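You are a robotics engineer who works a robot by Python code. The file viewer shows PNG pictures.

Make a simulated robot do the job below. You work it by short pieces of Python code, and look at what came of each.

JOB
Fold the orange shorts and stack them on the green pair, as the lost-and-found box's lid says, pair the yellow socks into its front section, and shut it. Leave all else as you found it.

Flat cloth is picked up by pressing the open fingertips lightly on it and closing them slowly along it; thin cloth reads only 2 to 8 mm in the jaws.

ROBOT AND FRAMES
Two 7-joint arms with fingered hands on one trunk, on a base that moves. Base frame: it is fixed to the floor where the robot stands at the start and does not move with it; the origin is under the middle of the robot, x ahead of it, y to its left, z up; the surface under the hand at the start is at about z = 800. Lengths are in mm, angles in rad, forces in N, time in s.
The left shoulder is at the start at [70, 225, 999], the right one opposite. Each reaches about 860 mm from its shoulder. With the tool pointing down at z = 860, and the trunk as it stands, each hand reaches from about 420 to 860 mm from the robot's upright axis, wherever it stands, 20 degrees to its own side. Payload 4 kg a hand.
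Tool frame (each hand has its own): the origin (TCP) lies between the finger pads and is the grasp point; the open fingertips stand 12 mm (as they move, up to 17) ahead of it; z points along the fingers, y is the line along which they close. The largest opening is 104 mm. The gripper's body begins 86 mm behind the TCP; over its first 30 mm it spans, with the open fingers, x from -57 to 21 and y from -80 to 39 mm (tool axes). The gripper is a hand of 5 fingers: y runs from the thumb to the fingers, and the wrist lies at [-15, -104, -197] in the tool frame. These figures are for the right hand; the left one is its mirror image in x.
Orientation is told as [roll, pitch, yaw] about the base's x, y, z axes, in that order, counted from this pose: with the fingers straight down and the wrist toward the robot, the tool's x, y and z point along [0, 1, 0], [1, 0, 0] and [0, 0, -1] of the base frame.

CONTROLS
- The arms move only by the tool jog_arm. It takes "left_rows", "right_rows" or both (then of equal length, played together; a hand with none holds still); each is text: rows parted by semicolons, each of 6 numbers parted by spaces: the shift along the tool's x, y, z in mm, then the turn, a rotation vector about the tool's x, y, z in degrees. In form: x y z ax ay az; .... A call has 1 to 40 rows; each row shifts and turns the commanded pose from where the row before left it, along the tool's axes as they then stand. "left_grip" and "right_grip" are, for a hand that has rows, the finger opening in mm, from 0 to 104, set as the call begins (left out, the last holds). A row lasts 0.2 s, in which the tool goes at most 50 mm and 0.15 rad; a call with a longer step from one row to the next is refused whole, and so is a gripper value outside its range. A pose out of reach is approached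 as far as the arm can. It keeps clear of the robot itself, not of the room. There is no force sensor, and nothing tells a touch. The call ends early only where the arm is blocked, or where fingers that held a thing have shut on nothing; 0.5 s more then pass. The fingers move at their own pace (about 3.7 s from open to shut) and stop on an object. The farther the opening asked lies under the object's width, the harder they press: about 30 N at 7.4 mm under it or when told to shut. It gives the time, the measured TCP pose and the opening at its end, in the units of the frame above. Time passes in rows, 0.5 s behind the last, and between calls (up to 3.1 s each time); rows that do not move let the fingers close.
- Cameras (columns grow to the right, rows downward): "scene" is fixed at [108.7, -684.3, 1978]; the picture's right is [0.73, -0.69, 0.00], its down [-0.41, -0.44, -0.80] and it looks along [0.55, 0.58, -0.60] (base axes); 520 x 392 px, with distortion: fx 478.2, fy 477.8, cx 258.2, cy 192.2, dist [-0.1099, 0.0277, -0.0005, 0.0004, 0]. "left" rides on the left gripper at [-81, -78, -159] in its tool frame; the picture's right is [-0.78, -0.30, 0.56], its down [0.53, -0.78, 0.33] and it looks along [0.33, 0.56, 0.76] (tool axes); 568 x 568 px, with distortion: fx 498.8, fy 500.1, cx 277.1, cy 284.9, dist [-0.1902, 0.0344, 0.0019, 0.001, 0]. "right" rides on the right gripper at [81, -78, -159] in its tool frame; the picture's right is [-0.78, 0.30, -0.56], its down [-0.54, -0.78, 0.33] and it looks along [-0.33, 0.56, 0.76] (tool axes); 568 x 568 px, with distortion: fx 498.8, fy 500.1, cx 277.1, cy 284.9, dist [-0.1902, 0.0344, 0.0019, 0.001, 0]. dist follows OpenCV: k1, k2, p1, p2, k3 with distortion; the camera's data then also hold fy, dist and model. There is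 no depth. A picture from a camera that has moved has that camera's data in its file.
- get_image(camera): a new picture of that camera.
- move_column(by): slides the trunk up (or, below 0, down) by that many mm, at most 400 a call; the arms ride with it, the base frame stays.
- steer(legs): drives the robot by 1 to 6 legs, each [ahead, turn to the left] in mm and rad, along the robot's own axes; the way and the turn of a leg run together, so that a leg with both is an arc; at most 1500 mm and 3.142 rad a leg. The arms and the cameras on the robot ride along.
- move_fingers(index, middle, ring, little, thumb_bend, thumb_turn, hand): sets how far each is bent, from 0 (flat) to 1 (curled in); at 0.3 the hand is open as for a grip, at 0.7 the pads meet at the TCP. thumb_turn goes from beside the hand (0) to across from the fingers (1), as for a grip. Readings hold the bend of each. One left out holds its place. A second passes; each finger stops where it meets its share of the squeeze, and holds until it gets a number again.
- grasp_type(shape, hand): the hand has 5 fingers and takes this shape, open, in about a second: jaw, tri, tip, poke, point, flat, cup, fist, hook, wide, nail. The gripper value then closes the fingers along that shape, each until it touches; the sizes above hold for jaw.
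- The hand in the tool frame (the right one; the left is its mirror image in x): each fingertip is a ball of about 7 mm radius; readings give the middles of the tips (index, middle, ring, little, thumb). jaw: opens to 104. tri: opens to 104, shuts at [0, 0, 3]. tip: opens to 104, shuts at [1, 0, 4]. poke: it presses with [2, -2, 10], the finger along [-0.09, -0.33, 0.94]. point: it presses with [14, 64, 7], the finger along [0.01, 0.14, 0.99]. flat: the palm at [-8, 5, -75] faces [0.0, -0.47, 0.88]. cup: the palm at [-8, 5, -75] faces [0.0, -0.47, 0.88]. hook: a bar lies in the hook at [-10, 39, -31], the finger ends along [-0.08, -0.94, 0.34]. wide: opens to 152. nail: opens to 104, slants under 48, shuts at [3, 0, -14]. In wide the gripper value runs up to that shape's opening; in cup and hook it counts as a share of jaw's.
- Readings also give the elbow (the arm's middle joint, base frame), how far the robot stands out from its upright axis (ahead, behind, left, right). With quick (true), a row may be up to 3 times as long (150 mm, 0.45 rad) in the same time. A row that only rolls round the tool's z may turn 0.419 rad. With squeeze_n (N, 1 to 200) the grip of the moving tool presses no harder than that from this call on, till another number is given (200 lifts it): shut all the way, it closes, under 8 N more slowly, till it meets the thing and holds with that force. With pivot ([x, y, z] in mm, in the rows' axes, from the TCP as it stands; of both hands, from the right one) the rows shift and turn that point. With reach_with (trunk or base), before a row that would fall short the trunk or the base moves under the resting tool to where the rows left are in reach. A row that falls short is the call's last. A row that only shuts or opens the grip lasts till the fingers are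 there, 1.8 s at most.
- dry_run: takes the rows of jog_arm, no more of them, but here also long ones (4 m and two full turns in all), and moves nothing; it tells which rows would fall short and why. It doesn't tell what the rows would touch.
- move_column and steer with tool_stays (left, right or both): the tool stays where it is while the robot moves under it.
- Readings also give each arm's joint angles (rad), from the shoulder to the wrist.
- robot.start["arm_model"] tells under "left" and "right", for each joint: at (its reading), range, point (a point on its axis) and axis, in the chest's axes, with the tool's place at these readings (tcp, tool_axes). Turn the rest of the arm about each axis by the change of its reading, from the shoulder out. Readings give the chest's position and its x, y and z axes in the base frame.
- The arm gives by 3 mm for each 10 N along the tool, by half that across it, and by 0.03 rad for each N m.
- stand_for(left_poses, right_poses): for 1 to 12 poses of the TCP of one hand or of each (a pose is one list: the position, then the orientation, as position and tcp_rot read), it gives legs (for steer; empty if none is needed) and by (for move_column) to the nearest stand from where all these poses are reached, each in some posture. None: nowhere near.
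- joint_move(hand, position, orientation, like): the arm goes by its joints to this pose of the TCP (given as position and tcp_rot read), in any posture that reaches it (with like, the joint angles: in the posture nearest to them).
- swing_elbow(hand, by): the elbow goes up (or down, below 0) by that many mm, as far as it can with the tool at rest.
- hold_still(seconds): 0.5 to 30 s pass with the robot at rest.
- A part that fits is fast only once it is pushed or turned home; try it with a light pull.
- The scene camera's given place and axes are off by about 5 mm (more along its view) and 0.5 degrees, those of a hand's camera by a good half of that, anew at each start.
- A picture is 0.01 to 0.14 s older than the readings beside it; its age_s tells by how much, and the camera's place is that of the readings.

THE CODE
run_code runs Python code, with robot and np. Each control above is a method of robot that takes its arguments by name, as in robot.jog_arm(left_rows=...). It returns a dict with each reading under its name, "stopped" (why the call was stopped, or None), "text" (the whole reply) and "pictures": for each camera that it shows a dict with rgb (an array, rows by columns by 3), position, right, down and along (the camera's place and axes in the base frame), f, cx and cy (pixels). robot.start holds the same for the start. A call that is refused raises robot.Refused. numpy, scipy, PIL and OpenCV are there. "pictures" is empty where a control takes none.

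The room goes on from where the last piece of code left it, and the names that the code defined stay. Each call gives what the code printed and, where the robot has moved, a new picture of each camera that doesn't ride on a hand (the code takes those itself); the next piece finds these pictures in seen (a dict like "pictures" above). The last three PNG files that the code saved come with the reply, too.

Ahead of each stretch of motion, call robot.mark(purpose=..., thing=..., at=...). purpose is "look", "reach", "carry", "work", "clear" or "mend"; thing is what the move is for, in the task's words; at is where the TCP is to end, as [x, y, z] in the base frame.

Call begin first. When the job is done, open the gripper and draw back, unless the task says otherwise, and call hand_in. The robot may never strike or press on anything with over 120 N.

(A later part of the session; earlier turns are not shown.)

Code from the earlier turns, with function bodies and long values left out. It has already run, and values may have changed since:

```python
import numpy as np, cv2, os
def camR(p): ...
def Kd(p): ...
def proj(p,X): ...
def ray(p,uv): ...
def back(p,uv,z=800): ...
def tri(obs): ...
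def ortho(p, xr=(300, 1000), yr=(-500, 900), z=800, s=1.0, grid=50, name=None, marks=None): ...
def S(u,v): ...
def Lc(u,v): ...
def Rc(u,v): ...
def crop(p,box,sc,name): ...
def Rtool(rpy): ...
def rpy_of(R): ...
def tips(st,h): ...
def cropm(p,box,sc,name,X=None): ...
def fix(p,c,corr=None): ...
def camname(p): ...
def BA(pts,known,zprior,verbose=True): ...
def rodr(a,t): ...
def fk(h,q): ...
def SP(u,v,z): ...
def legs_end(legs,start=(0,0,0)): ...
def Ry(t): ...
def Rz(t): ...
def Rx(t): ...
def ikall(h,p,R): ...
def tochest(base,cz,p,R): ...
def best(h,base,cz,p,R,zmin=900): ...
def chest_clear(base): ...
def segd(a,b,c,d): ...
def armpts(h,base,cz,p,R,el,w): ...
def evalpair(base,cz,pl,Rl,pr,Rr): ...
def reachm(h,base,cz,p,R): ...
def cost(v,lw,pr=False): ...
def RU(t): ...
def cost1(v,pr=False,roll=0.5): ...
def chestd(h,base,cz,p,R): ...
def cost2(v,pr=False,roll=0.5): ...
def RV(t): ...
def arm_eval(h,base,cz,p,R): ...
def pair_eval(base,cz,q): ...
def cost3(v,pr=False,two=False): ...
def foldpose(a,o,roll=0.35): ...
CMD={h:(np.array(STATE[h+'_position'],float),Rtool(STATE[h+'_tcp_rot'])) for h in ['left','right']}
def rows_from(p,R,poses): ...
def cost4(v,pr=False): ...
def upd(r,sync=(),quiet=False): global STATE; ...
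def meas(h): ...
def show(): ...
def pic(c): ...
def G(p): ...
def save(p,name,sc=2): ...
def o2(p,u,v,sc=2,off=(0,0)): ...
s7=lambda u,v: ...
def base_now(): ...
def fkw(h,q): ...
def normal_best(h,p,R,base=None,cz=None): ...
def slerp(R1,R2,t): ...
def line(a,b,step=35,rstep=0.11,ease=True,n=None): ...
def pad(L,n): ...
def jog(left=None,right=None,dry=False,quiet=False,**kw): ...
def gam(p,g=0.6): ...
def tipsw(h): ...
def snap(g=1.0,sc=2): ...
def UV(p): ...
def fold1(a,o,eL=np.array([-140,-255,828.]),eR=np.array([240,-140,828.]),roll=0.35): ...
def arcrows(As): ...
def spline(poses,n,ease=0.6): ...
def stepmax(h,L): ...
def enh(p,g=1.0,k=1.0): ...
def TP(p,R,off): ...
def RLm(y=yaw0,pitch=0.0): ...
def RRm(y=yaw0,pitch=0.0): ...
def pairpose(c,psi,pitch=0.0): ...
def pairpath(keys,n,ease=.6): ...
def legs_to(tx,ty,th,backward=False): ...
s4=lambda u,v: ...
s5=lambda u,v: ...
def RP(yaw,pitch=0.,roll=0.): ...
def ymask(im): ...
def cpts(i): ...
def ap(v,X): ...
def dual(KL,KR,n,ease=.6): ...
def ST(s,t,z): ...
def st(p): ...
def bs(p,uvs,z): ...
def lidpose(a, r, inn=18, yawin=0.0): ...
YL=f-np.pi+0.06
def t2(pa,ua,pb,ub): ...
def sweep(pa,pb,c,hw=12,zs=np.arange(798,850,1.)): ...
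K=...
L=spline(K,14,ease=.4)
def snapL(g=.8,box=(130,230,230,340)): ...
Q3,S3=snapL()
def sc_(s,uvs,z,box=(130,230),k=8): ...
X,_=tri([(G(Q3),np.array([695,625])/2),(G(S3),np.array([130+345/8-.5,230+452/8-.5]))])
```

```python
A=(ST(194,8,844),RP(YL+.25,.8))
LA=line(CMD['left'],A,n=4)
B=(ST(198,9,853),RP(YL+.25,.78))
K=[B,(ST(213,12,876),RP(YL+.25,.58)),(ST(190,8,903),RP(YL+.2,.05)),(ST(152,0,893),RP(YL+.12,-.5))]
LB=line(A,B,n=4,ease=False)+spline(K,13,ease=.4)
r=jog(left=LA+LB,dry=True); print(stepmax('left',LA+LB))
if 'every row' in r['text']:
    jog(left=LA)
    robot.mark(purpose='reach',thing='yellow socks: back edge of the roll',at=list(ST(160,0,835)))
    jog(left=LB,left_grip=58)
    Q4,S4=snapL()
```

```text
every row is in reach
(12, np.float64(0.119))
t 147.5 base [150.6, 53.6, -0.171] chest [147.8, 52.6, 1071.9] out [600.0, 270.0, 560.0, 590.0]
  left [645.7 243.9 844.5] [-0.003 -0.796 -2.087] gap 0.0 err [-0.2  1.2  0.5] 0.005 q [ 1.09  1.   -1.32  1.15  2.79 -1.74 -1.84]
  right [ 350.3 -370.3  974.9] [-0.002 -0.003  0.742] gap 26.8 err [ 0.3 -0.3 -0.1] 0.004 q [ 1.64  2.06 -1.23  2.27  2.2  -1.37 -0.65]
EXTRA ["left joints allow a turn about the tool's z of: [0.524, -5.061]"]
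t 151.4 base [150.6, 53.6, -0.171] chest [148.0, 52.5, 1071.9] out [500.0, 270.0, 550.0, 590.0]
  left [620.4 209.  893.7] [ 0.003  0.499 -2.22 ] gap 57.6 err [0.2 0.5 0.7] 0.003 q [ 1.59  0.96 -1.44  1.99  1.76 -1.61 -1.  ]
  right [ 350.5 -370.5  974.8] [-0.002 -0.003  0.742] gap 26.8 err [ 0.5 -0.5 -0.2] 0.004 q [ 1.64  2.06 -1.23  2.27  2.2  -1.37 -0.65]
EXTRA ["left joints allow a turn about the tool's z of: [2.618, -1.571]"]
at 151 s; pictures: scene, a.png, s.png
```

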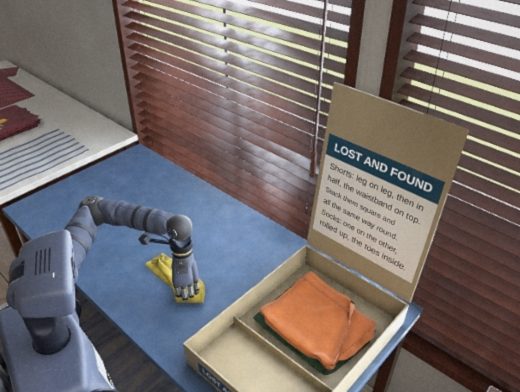

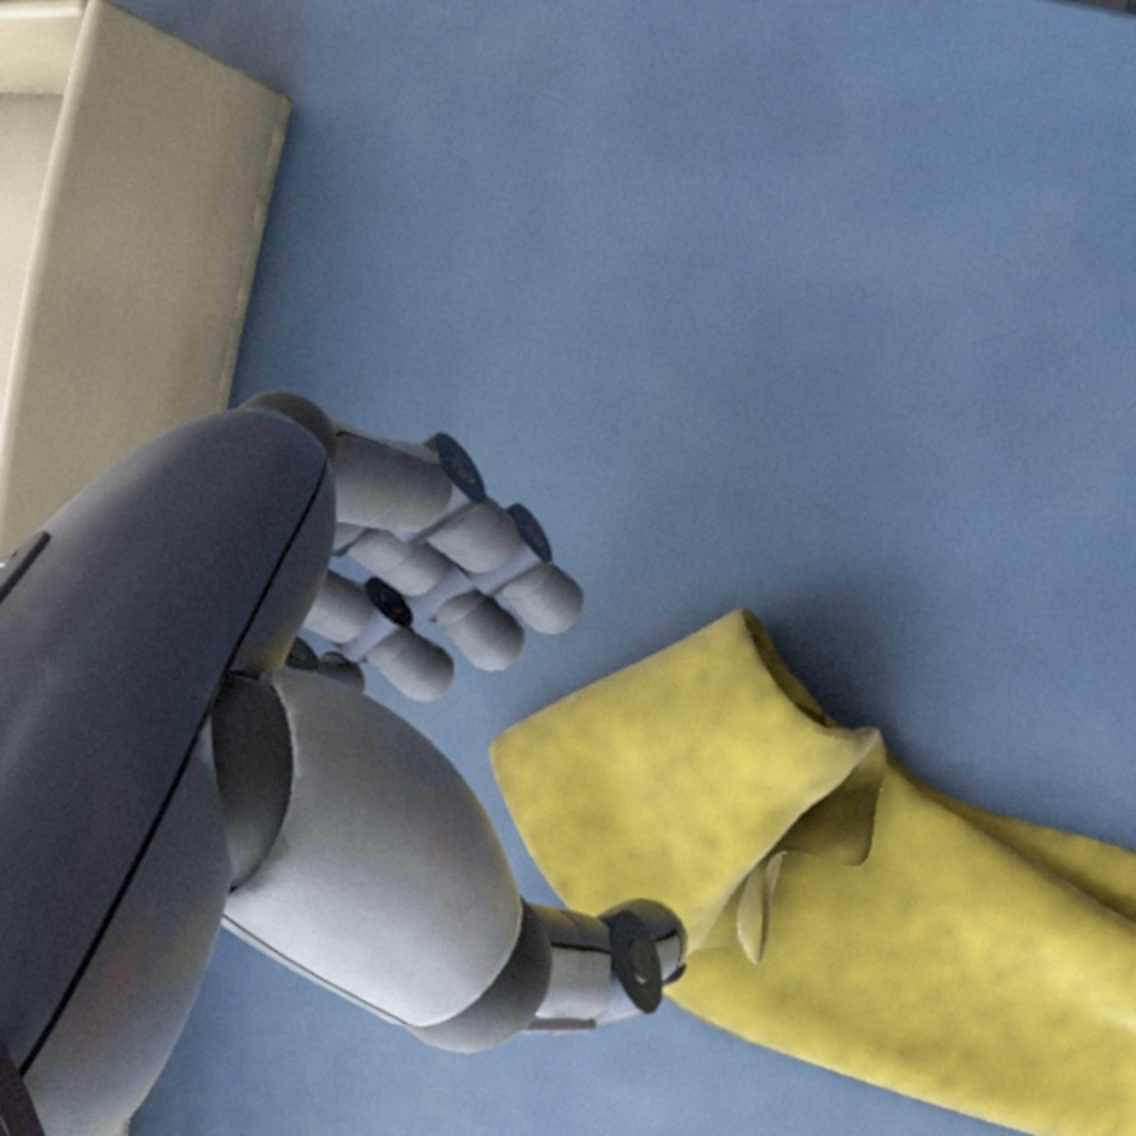

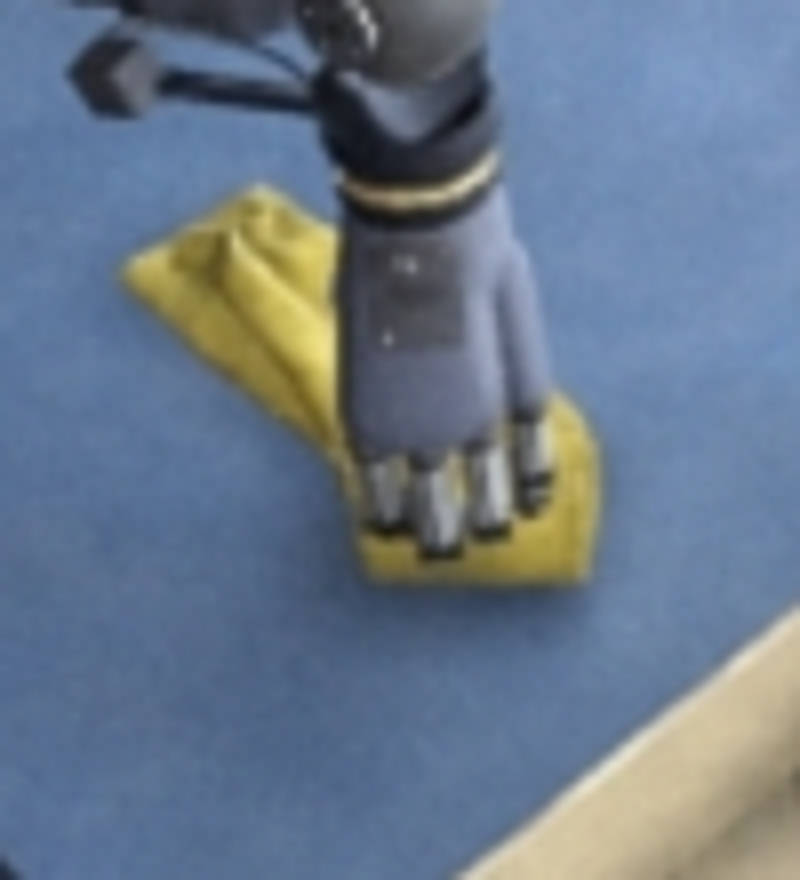

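```python
p=G(Q4)
def ts(q,ua,s,us,box=(130,230),k=8):
    X,e=tri([(G(q),np.array(ua)/2-.25),(G(s),np.array(us)/k+np.array(box)-.5)]); return X,st(X),e
print(ts(Q4,(742,610),S4,(368,578))); print(ts(Q4,(492,748),S4,(590,583)))
for z in (825,835,845):
    print(z,'back',bs(p,[(740,610),(610,680),(492,748)],z))
for z in (840,850,860):
    print(z,'front',bs(p,[(878,730),(780,835),(690,950)],z))
print('horn',bs(p,[(757,960)],830),bs(p,[(865,862)],825))
X=back(p,np.array([(890,755),(950,795),(1130,850),(670,995),(760,1045),(1020,1130)])/2,808);print(X.round())
ortho(p,(540,760),(120,380),z=830,s=4,grid=20,name='o.png',marks=[ST(s,0,0) for s in range(0,220,20)])
print([st(t) for t in tipsw('left')])
```

```text
(array([595.6, 221.6, 809.9]), array([142.6,  26.3, 809.9]), [0.5, 0.5])
(array([662.4, 165.1, 804. ]), array([153.9, -60.5, 804. ]), [0.9, 0.9])
825 back [array([141.9,  28.5, 825. ]), array([146.5, -10.4, 825. ]), array([152.5, -50.1, 825. ])]
835 back [array([141.4,  30.6, 835. ]), array([145.8,  -6.7, 835. ]), array([151.5, -44.8, 835. ])]
845 back [array([140.9,  32.7, 845. ]), array([145.1,  -3. , 845. ]), array([150.5, -39.5, 845. ])]
840 front [array([178.3,  50.9, 840. ]), array([194.6,  20.1, 840. ]), array([216.1, -12.5, 840. ])]
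850 front [array([176.2,  52.1, 850. ]), array([191.7,  22.7, 850. ]), array([212.4,  -8.4, 850. ])]
860 front [array([174. ,  53.4, 860. ]), array([188.9,  25.3, 860. ]), array([208.6,  -4.4, 860. ])]
horn [array([227.3,  -0.4, 830. ])] [array([212.1,  34. , 825. ])]
[[618. 271. 808.]
 [622. 289. 808.]
 [618. 337. 808.]
 [710. 241. 808.]
 [712. 270. 808.]
 [704. 347. 808.]]
[array([122.3,   1.2, 872.7]), array([125.1, -15.9, 872.2]), array([125.1, -33.5, 875.6]), array([120.7, -48.9, 885.6]), array([186.1,   7.1, 908.7])]
at 151 s; pictures: o.png
```

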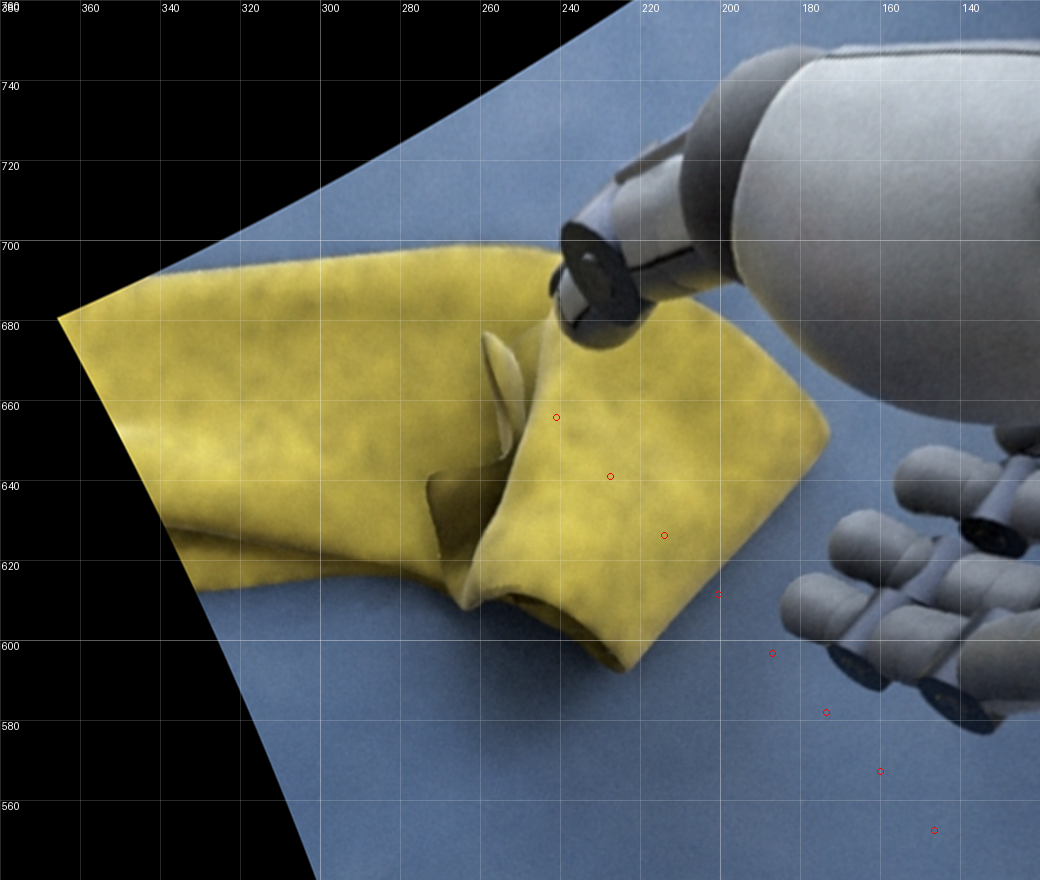

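```python
C0=np.array([638,222,0.]); u1=np.array([np.cos(1.0),np.sin(1.0),0]); v1=np.array([-u1[1],u1[0],0]); Y3=1.0-np.pi
def D(d,z,t=2): return C0+u1*d+v1*t+np.array([0,0,z])
def dd(p): q=np.array(p)-C0; return np.array([q@u1,q@v1,p[2]]).round(1)
print(dd(CMD['left'][0]), [dd(x) for x in back(G(Q4),np.array([(740,610),(610,680),(492,748)])/2,830)])
K=[CMD['left'],(D(-21,865),RP(Y3,-.6)),(D(-19,841),RP(Y3,-.66)),(D(-11,830.6),RP(Y3,-.66))]
L=spline(K,8); print(stepmax('left',L))
jog(left=L,left_grip=47)
print([dd(t) for t in tipsw('left')])
Q5=pic('left'); save(gam(Q5,.8),'b.png',2)
L=line(CMD['left'],(D(-7,822),RP(Y3,-.66)),n=8,ease=False)
jog(left=pad(L,9),left_grip=0)
print([dd(t) for t in tipsw('left')])
Q6,S6=snapL()
```

```text
[-21.    7.6 893. ] [array([-23.2,  38.9, 830. ]), array([-28.6,   0.9, 830. ]), array([-33. , -38.2, 830. ])]
(12, np.float64(0.041))
t 153.4 base [150.6, 53.6, -0.171] chest [147.8, 52.4, 1071.9] out [500.0, 270.0, 540.0, 590.0]
  left [629.4 214.  831.3] [-0.002  0.655 -2.141] gap 46.3 err [-1.   0.2  0.7] 0.006 q [ 1.5   0.9  -1.55  2.01  1.51 -1.57 -0.86]
  right [ 350.3 -370.5  974.8] [-0.002 -0.003  0.74 ] gap 26.8 err [ 0.3 -0.5 -0.2] 0.004 q [ 1.64  2.06 -1.23  2.27  2.2  -1.37 -0.65]
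EXTRA ["left joints allow a turn about the tool's z of: [2.793, -1.92]"]
[array([-33.2,   8.9, 810.2]), array([-32.6,  -8. , 810. ]), array([-35.8, -25.3, 812.9]), array([-44.6, -40.5, 821. ]), array([ 14.6,   3.4, 849.1])]
t 155.7 base [150.6, 53.6, -0.171] chest [147.8, 52.4, 1071.9] out [500.0, 270.0, 540.0, 590.0]
  left [631.8 217.3 822.6] [-0.002  0.655 -2.14 ] gap 0.0 err [-0.7  0.1  0.6] 0.006 q [ 1.48  0.91 -1.56  2.    1.49 -1.55 -0.87]
  right [ 350.3 -370.5  974.8] [-0.002 -0.004  0.742] gap 26.8 err [ 0.3 -0.5 -0.2] 0.005 q [ 1.64  2.06 -1.23  2.27  2.2  -1.37 -0.65]
EXTRA ["left joints allow a turn about the tool's z of: [2.793, -1.92]"]
[array([ -7.8,   9. , 815.4]), array([ -8.2,  -8.3, 815.9]), array([ -6.8, -25.3, 822.1]), array([-16.2, -40.5, 830.8]), array([  7.7,   3.3, 828.1])]
at 156 s; pictures: scene, b.png, a.png, s.png
```

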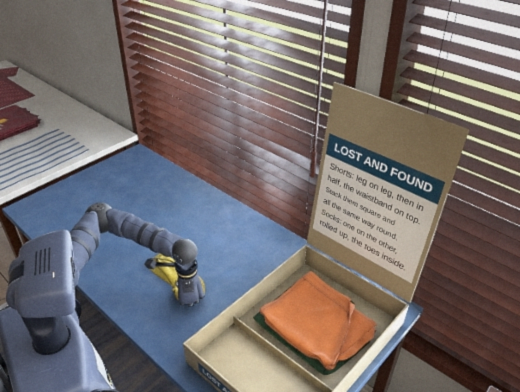

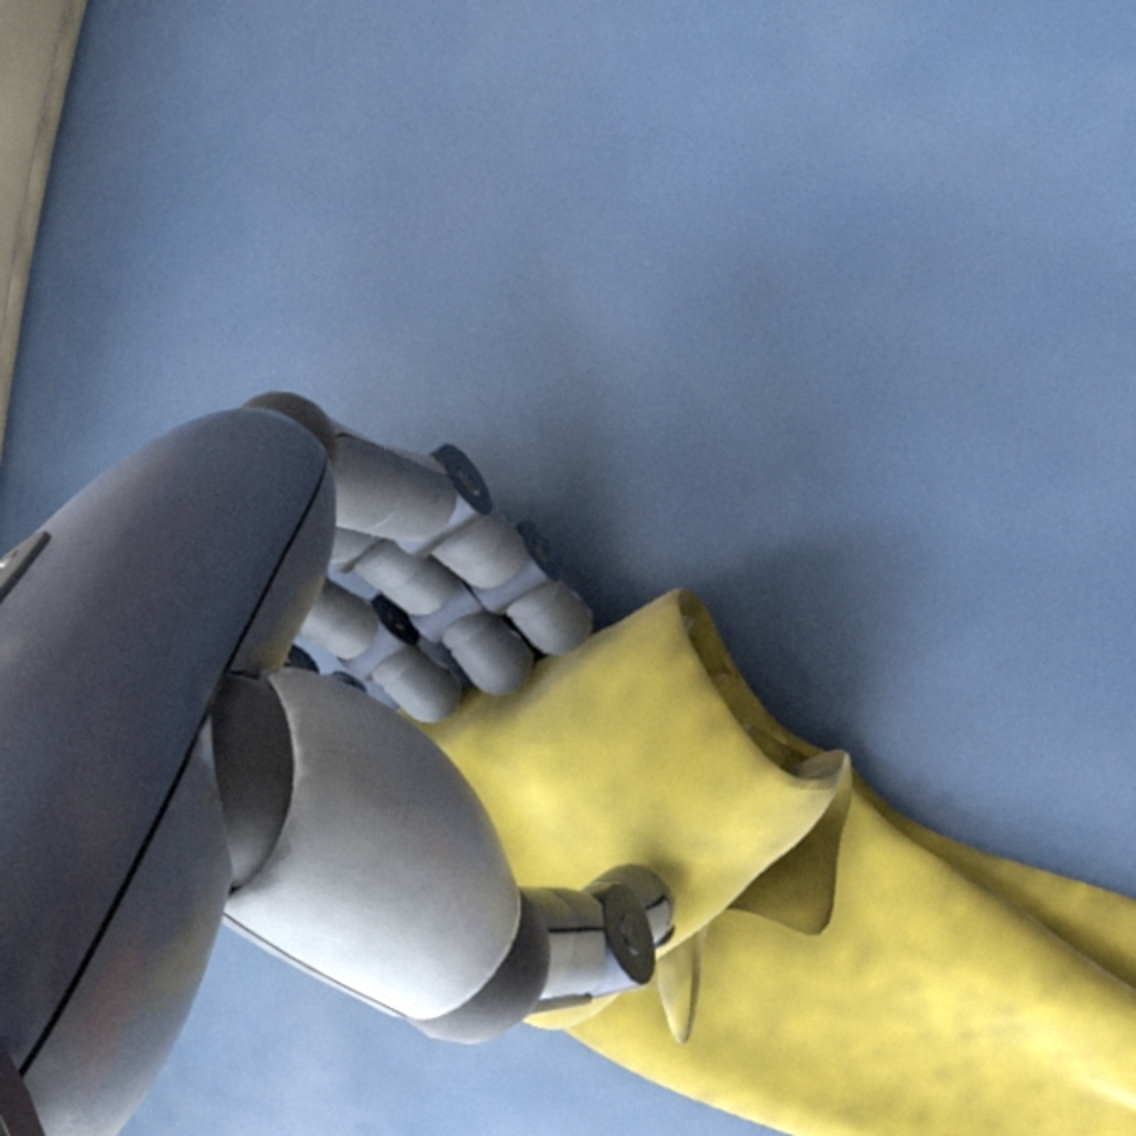

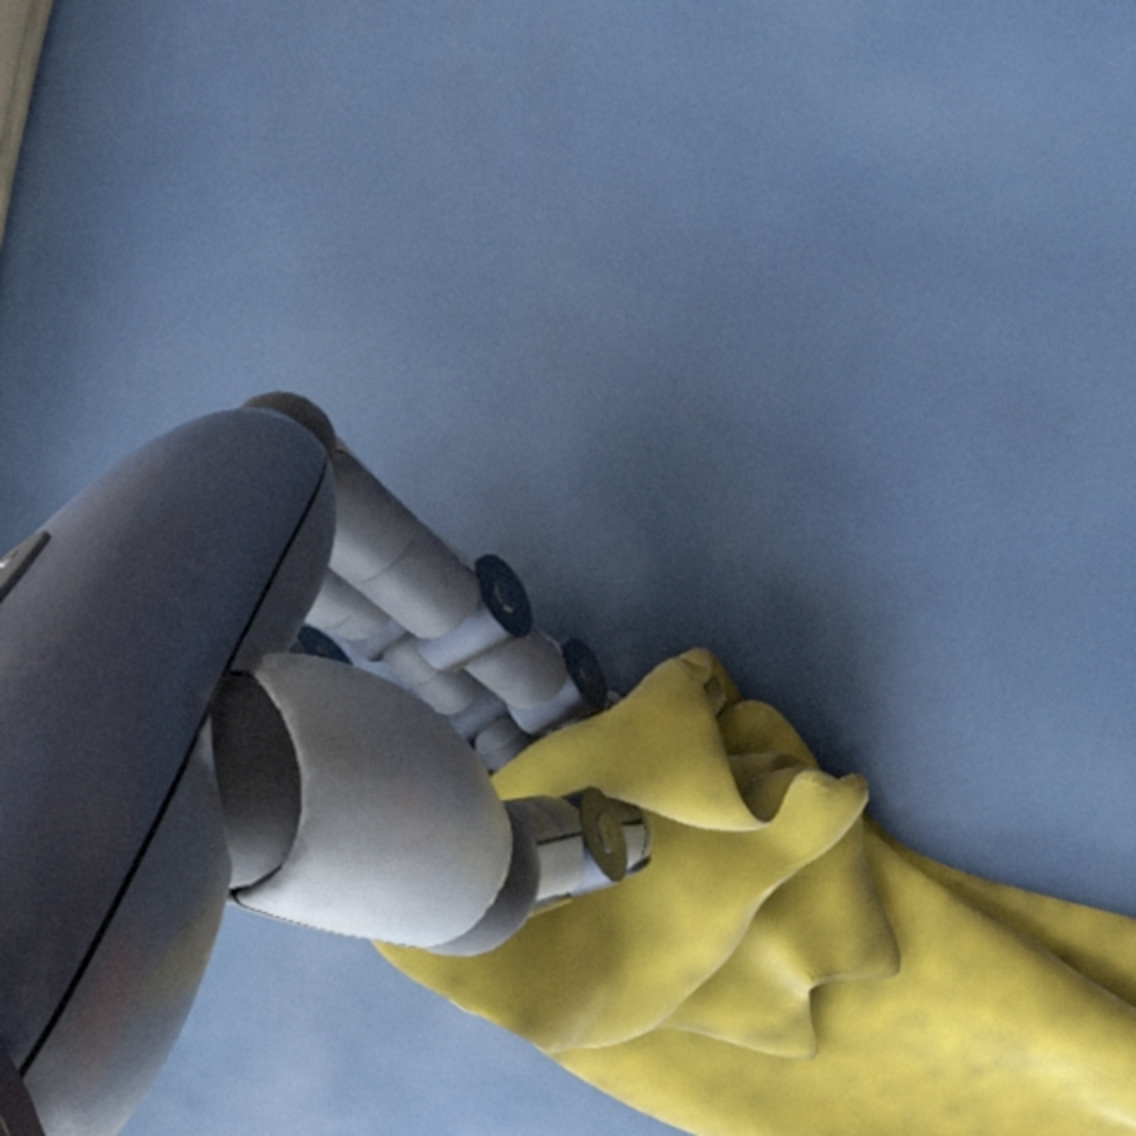

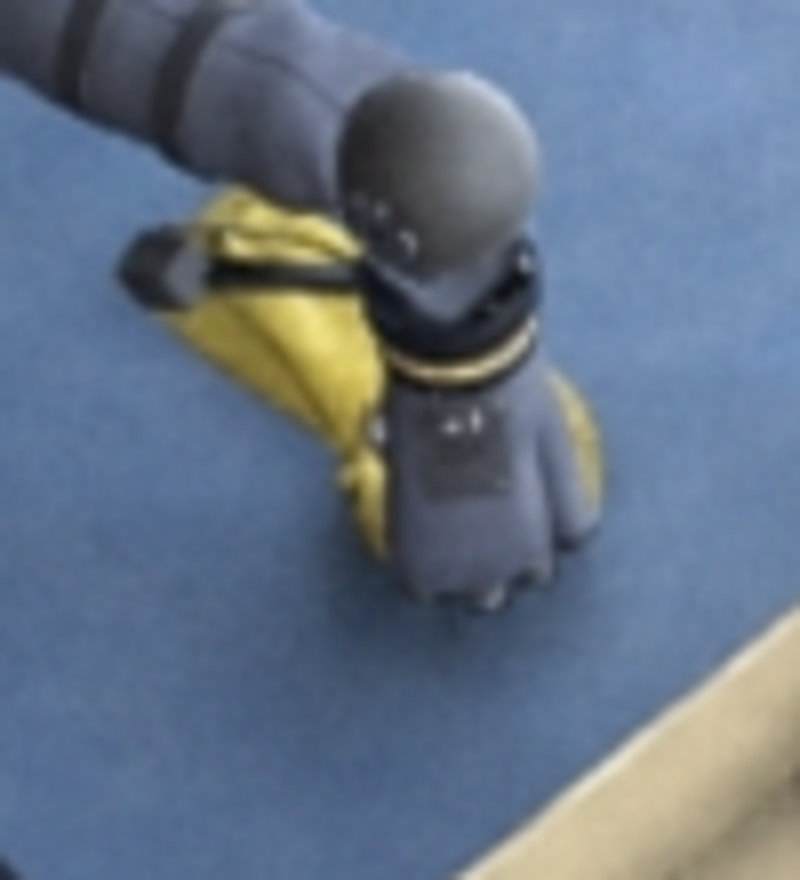

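```python
robot.mark(purpose='work',thing='yellow socks: roll over the heel',at=[660,335,857])
K=[CMD['left'],(D(0,844),RP(Y3+.03,-.42)),(np.array([651,245,867.]),RP(Y3+.18,-.05)),(np.array([659,284,876.]),RP(Y3+.38,.4)),(np.array([660,318,867.]),RP(Y3+.52,.75)),(np.array([660,334,856.]),RP(Y3+.56,.9))]
L=spline(K,17,ease=.4); print(stepmax('left',L))
r=jog(left=L,dry=True)
if 'every row' in r['text']:
    jog(left=L); Q7,S7=snapL()
```

```text
(10, np.float64(0.117))
every row is in reach
t 160.3 base [150.6, 53.6, -0.171] chest [147.8, 52.4, 1071.9] out [510.0, 270.0, 630.0, 590.0]
  left [660.  334.6 856.7] [-0.002 -0.901 -1.579] gap 0.0 err [0.  0.6 0.7] 0.002 q [ 0.42  1.22 -0.56  1.25  2.85 -1.52 -1.77]
  right [ 350.4 -370.4  974.6] [-0.002 -0.004  0.742] gap 26.8 err [ 0.4 -0.4 -0.4] 0.005 q [ 1.65  2.06 -1.24  2.27  2.2  -1.38 -0.64]
EXTRA ["left joints allow a turn about the tool's z of: [1.396, -1.396]"]
at 161 s; pictures: scene, a.png, s.png
```

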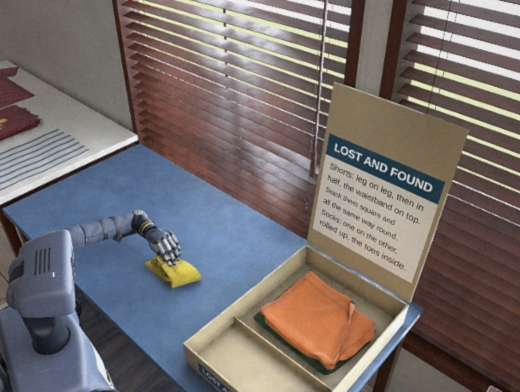

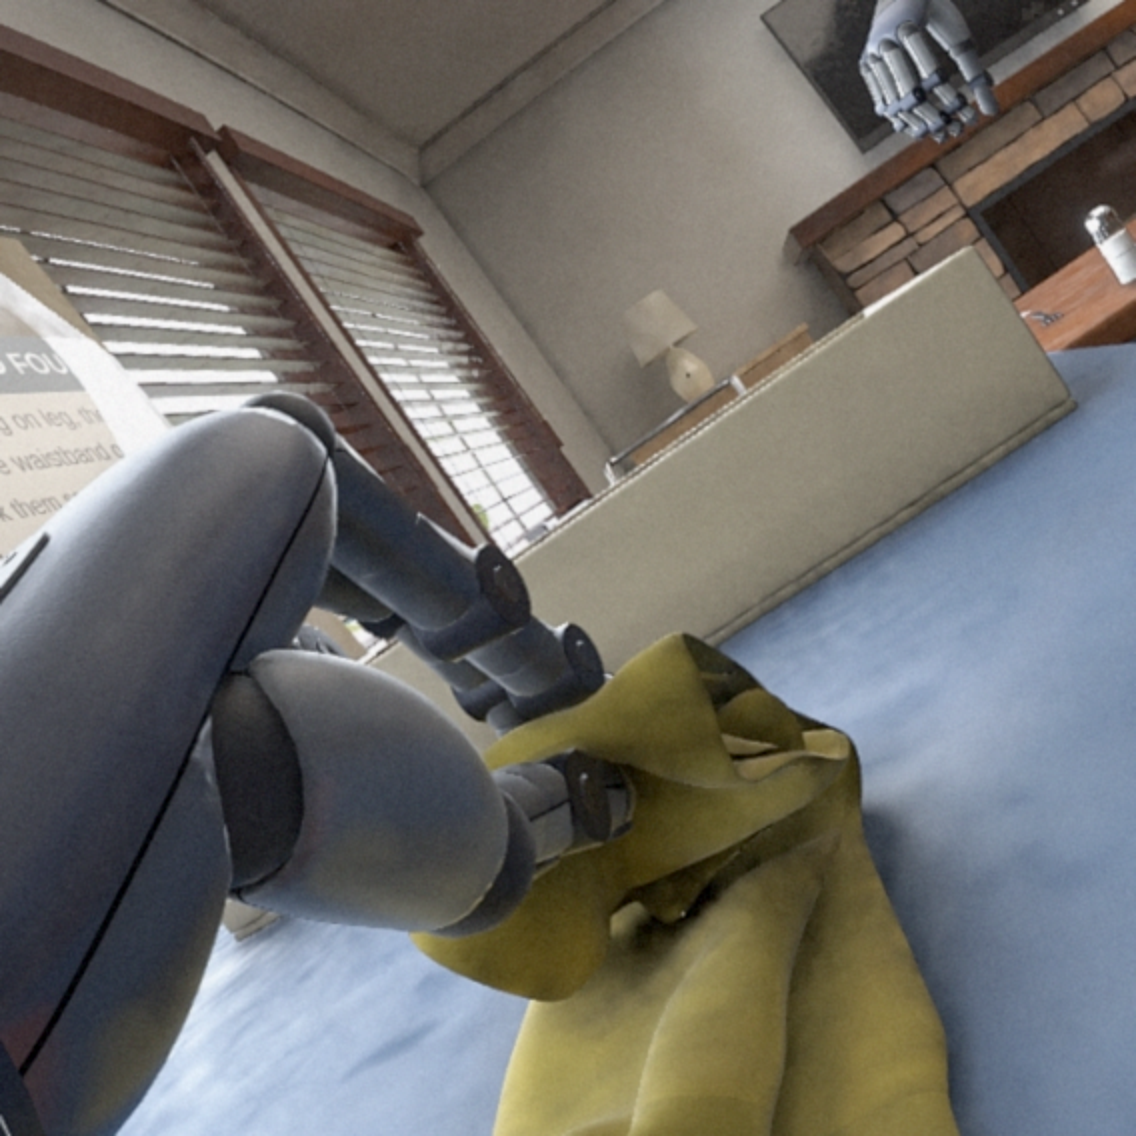

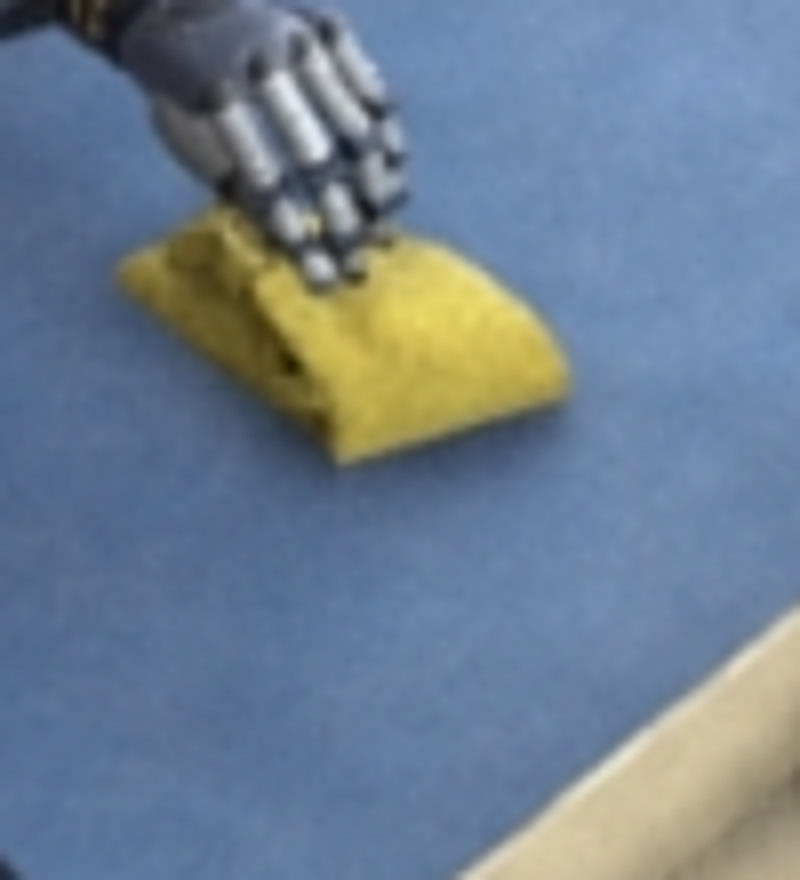

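```python
for z in (808,818,828): print(z,[a for a,b in sc_(S7,[(340,462),(570,395)],z)])
print('cuff',[a for a,b in sc_(S7,[(115,275)],805)])
print(ts(Q7,(682,634),S7,(252,285)))
print(ts(Q7,(850,738),S7,(305,400)))
print(tipsw('left'))
print(back(G(Q7),np.array([(862,800),(945,1030),(950,1130),(530,1000),(497,1130)])/2,806).round())
```

```text
808 [[623.0, 281.0, 808.0], [715.0, 248.0, 808.0]]
818 [[619.0, 273.0, 818.0], [710.0, 240.0, 818.0]]
828 [[614.0, 265.0, 828.0], [705.0, 232.0, 828.0]]
cuff [[614.0, 438.0, 805.0]]
(array([626.4, 337.5, 865.9]), array([243.5,  91.1, 865.9]), [0.1, 0.1])
(array([621.1, 305. , 823.3]), array([217.7,  70.7, 823.3]), [3.7, 3.7])
[[653.  325.2 859.4]
 [668.  324.7 858.6]
 [688.  333.9 856.2]
 [703.2 342.3 865.7]
 [660.6 337.4 848.8]]
[[624. 301. 806.]
 [614. 387. 806.]
 [616. 406. 806.]
 [714. 316. 806.]
 [707. 363. 806.]]
at 161 s; pictures: none, as the robot has not moved
```

```python
robot.mark(purpose='reach',thing='yellow socks: back edge of the roll',at=[664,282,835])
Y4=1.4-np.pi
B=(np.array([660,344,860.]),RP(Y3+.56,.9))
K=[B,(np.array([660,364,886.]),RP(Y3+.55,.68)),(np.array([660,335,918.]),RP(Y4+.08,.1)),(np.array([660,278,908.]),RP(Y4,-.52))]
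LB=line(CMD['left'],B,n=4,ease=False)+spline(K,14,ease=.4); print(stepmax('left',LB))
r=jog(left=LB,dry=True)
if 'every row' in r['text']:
    jog(left=LB,left_grip=58); Q8,S8=snapL()
```

```text
(13, np.float64(0.122))
every row is in reach
t 164.8 base [150.6, 53.6, -0.171] chest [147.8, 52.3, 1072.8] out [530.0, 270.0, 570.0, 590.0]
  left [660.  278.8 909. ] [ 0.     0.524 -1.738] gap 56.8 err [0.  0.8 1. ] 0.005 q [ 1.23  0.98 -0.93  1.83  1.56 -1.87 -0.76]
  right [ 350.4 -370.6  974.8] [-0.002 -0.004  0.742] gap 26.8 err [ 0.4 -0.6 -0.2] 0.005 q [ 1.65  2.06 -1.24  2.27  2.2  -1.38 -0.64]
EXTRA ["left joints allow a turn about the tool's z of: [2.443, -1.745]"]
at 165 s; pictures: scene, a.png, s.png
```

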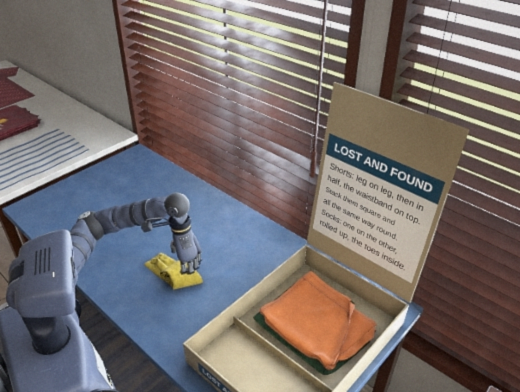

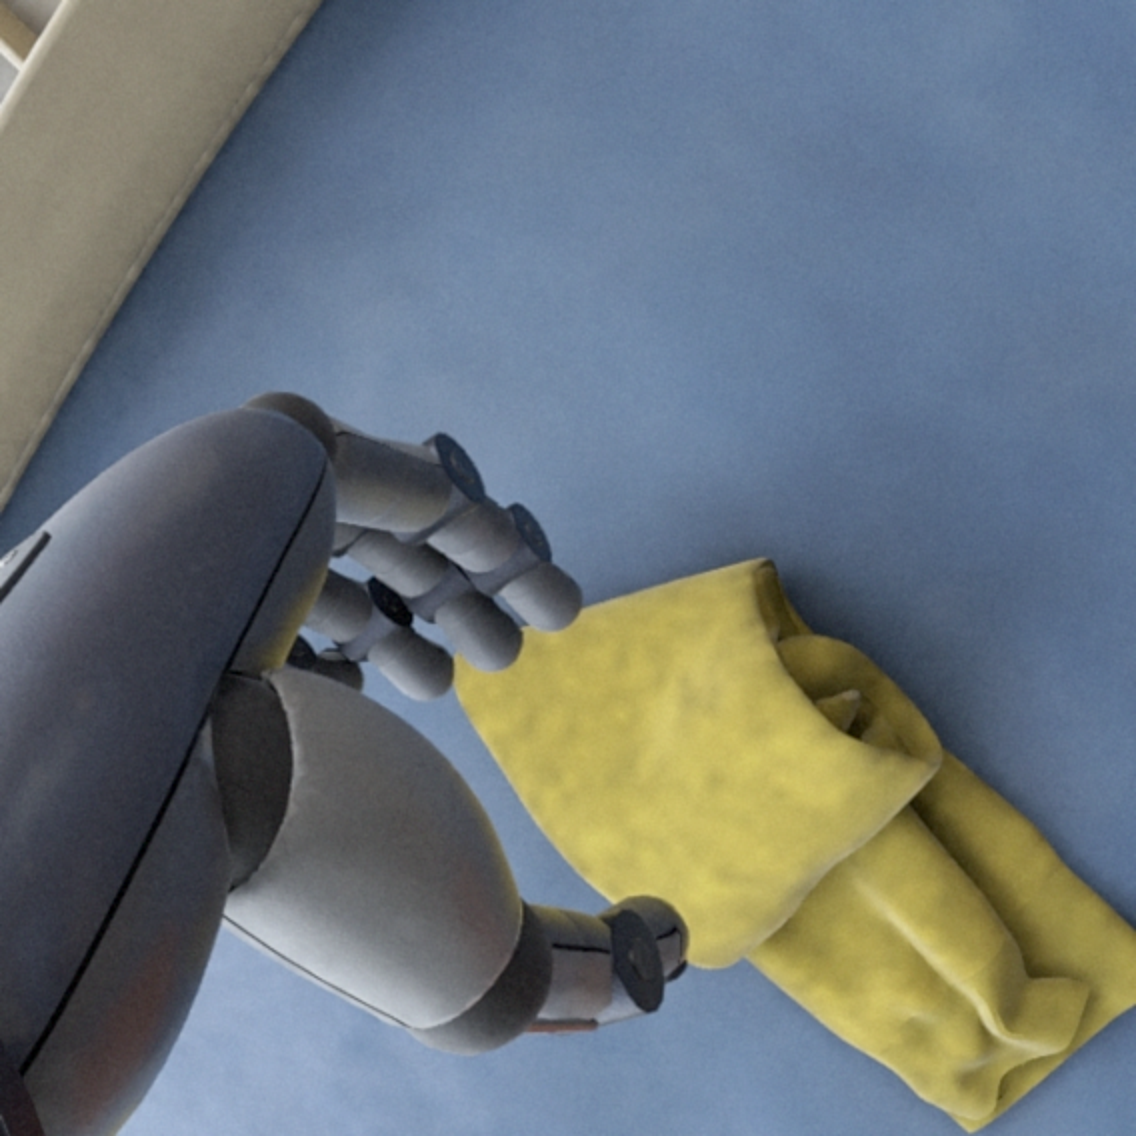

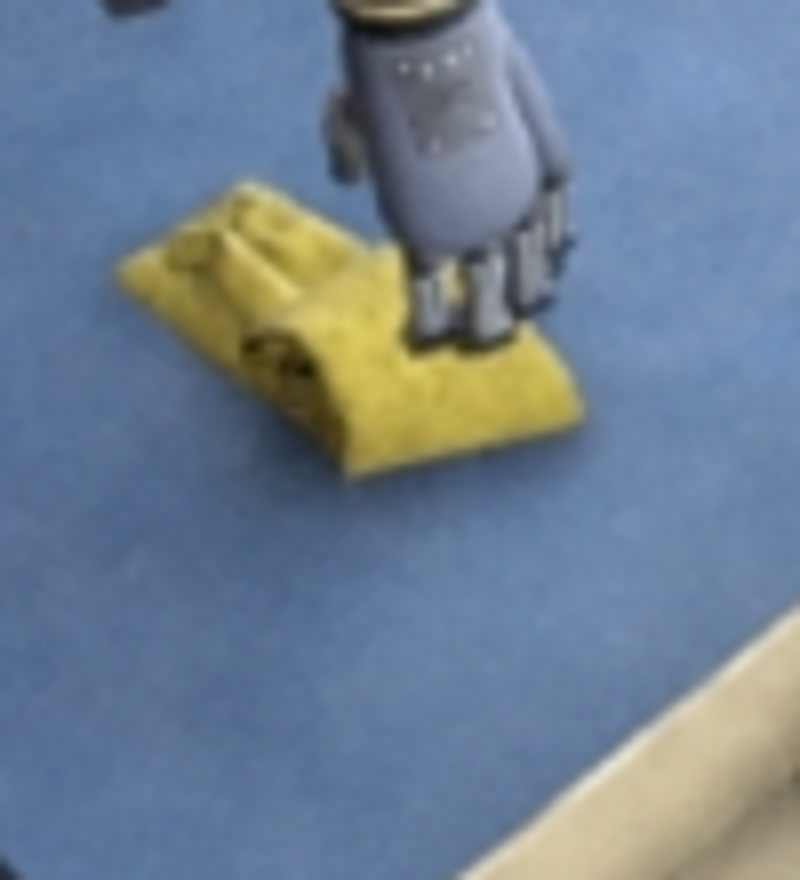

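```python
p=G(Q8)
def bk(p,uvs,z): return back(p,np.array(uvs)/2-.25,z).round().tolist()
print(ts(Q8,(765,560),S8,(347,472))); print(ts(Q8,(455,660),S8,(585,412))); print('frontL',ts(Q8,(938,765),S8,(243,345)))
for z in (815,825,835): print(z,'back',bk(p,[(765,560),(600,603),(455,660)],z))
for z in (845,855,865): print(z,'front',bk(p,[(938,765),(835,862),(720,967)],z))
print('cuff',bk(p,[(973,1130),(1136,1000)],804))
ortho(p,(560,780),(190,470),z=835,s=4,grid=20,name='o.png')
cropm(S8,(150,255,210,295),16,'s.png')
```

```text
(array([622.1, 274.6, 808.3]), array([197.9,  47.6, 808.3]), [0.3, 0.3])
(array([712.9, 233.6, 810.8]), array([237.4, -43.9, 810.8]), [0.3, 0.3])
frontL (array([620.6, 342.8, 830.7]), array([242.8,  98.9, 830.7]), [0.4, 0.4])
815 back [[621.0, 275.0, 815.0], [664.0, 252.0, 815.0], [711.0, 234.0, 815.0]]
825 back [[620.0, 275.0, 825.0], [661.0, 253.0, 825.0], [706.0, 236.0, 825.0]]
835 back [[618.0, 275.0, 835.0], [658.0, 254.0, 835.0], [701.0, 238.0, 835.0]]
845 front [[619.0, 339.0, 845.0], [654.0, 342.0, 845.0], [697.0, 347.0, 845.0]]
855 front [[617.0, 337.0, 855.0], [651.0, 340.0, 855.0], [692.0, 344.0, 855.0]]
865 front [[615.0, 334.0, 865.0], [648.0, 337.0, 865.0], [687.0, 341.0, 865.0]]
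cuff [[690.0, 448.0, 804.0], [627.0, 441.0, 804.0]]
at 165 s; pictures: o.png, s.png
```

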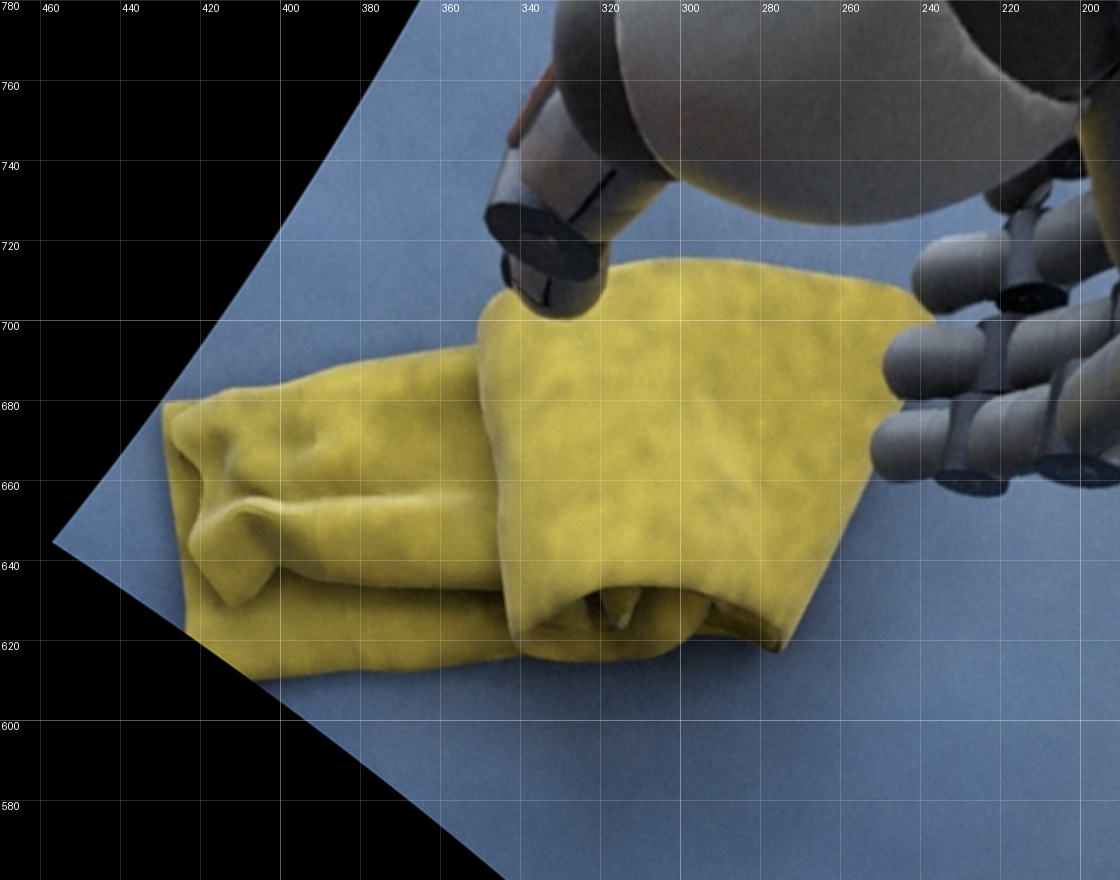

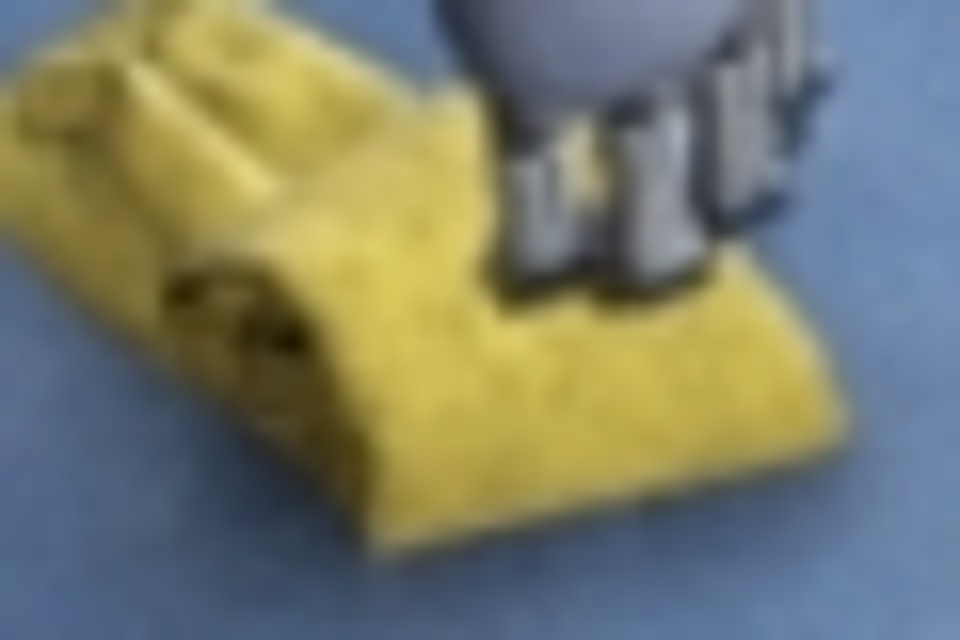

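```python
Y4=1.5-np.pi; A3=lambda *a: np.array(a,float)
K=[CMD['left'],(A3(661,260,872),RP(Y4-.02,-.6)),(A3(662,259,840),RP(Y4,-.62)),(A3(663,270,832.2),RP(Y4,-.62))]
L=spline(K,8); print(stepmax('left',L))
jog(left=L)
print(tipsw('left'))
Q9=pic('left'); save(gam(Q9,.8),'b.png',2)
L=line(CMD['left'],(A3(663,282,821.5),RP(Y4,-.62)),n=10,ease=False)
jog(left=pad(L,11),left_grip=0)
print(tipsw('left'))
Q10,S10=snapL()
```

```text
(15, np.float64(0.035))
t 166.7 base [150.6, 53.6, -0.171] chest [147.7, 52.7, 1072.3] out [540.0, 270.0, 560.0, 590.0]
  left [662.2 270.8 832.4] [ 0.004  0.618 -1.642] gap 56.8 err [-0.8  0.8  0.2] 0.005 q [ 1.17  0.96 -1.11  1.84  1.4  -1.73 -0.65]
  right [ 350.2 -370.2  974.9] [-0.002 -0.003  0.74 ] gap 26.8 err [ 0.2 -0.2 -0.1] 0.004 q [ 1.65  2.06 -1.24  2.27  2.2  -1.38 -0.64]
EXTRA ["left joints allow a turn about the tool's z of: [2.618, -3.142]"]
[[654.  244.8 808.4]
 [671.7 243.3 808.8]
 [687.6 240.1 811.5]
 [701.3 228.8 820.8]
 [664.3 301.9 851.4]]
t 169.4 base [150.6, 53.6, -0.171] chest [147.8, 52.4, 1072.3] out [540.0, 270.0, 570.0, 590.0]
  left [663.1 283.4 822.2] [ 0.003  0.62  -1.642] gap 0.0 err [0.1 1.4 0.7] 0.003 q [ 1.15  0.99 -1.11  1.84  1.39 -1.7  -0.69]
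  right [ 350.3 -370.5  974.8] [-0.002 -0.003  0.742] gap 26.8 err [ 0.3 -0.5 -0.2] 0.004 q [ 1.65  2.06 -1.24  2.27  2.2  -1.38 -0.64]
EXTRA ["left joints allow a turn about the tool's z of: [2.618, -1.745]"]
[[656.7 284.5 817.9]
 [674.9 283.6 817.5]
 [691.1 281.6 821.2]
 [703.5 272.2 830.8]
 [665.1 298.2 827. ]]
at 170 s; pictures: scene, b.png, a.png, s.png
```

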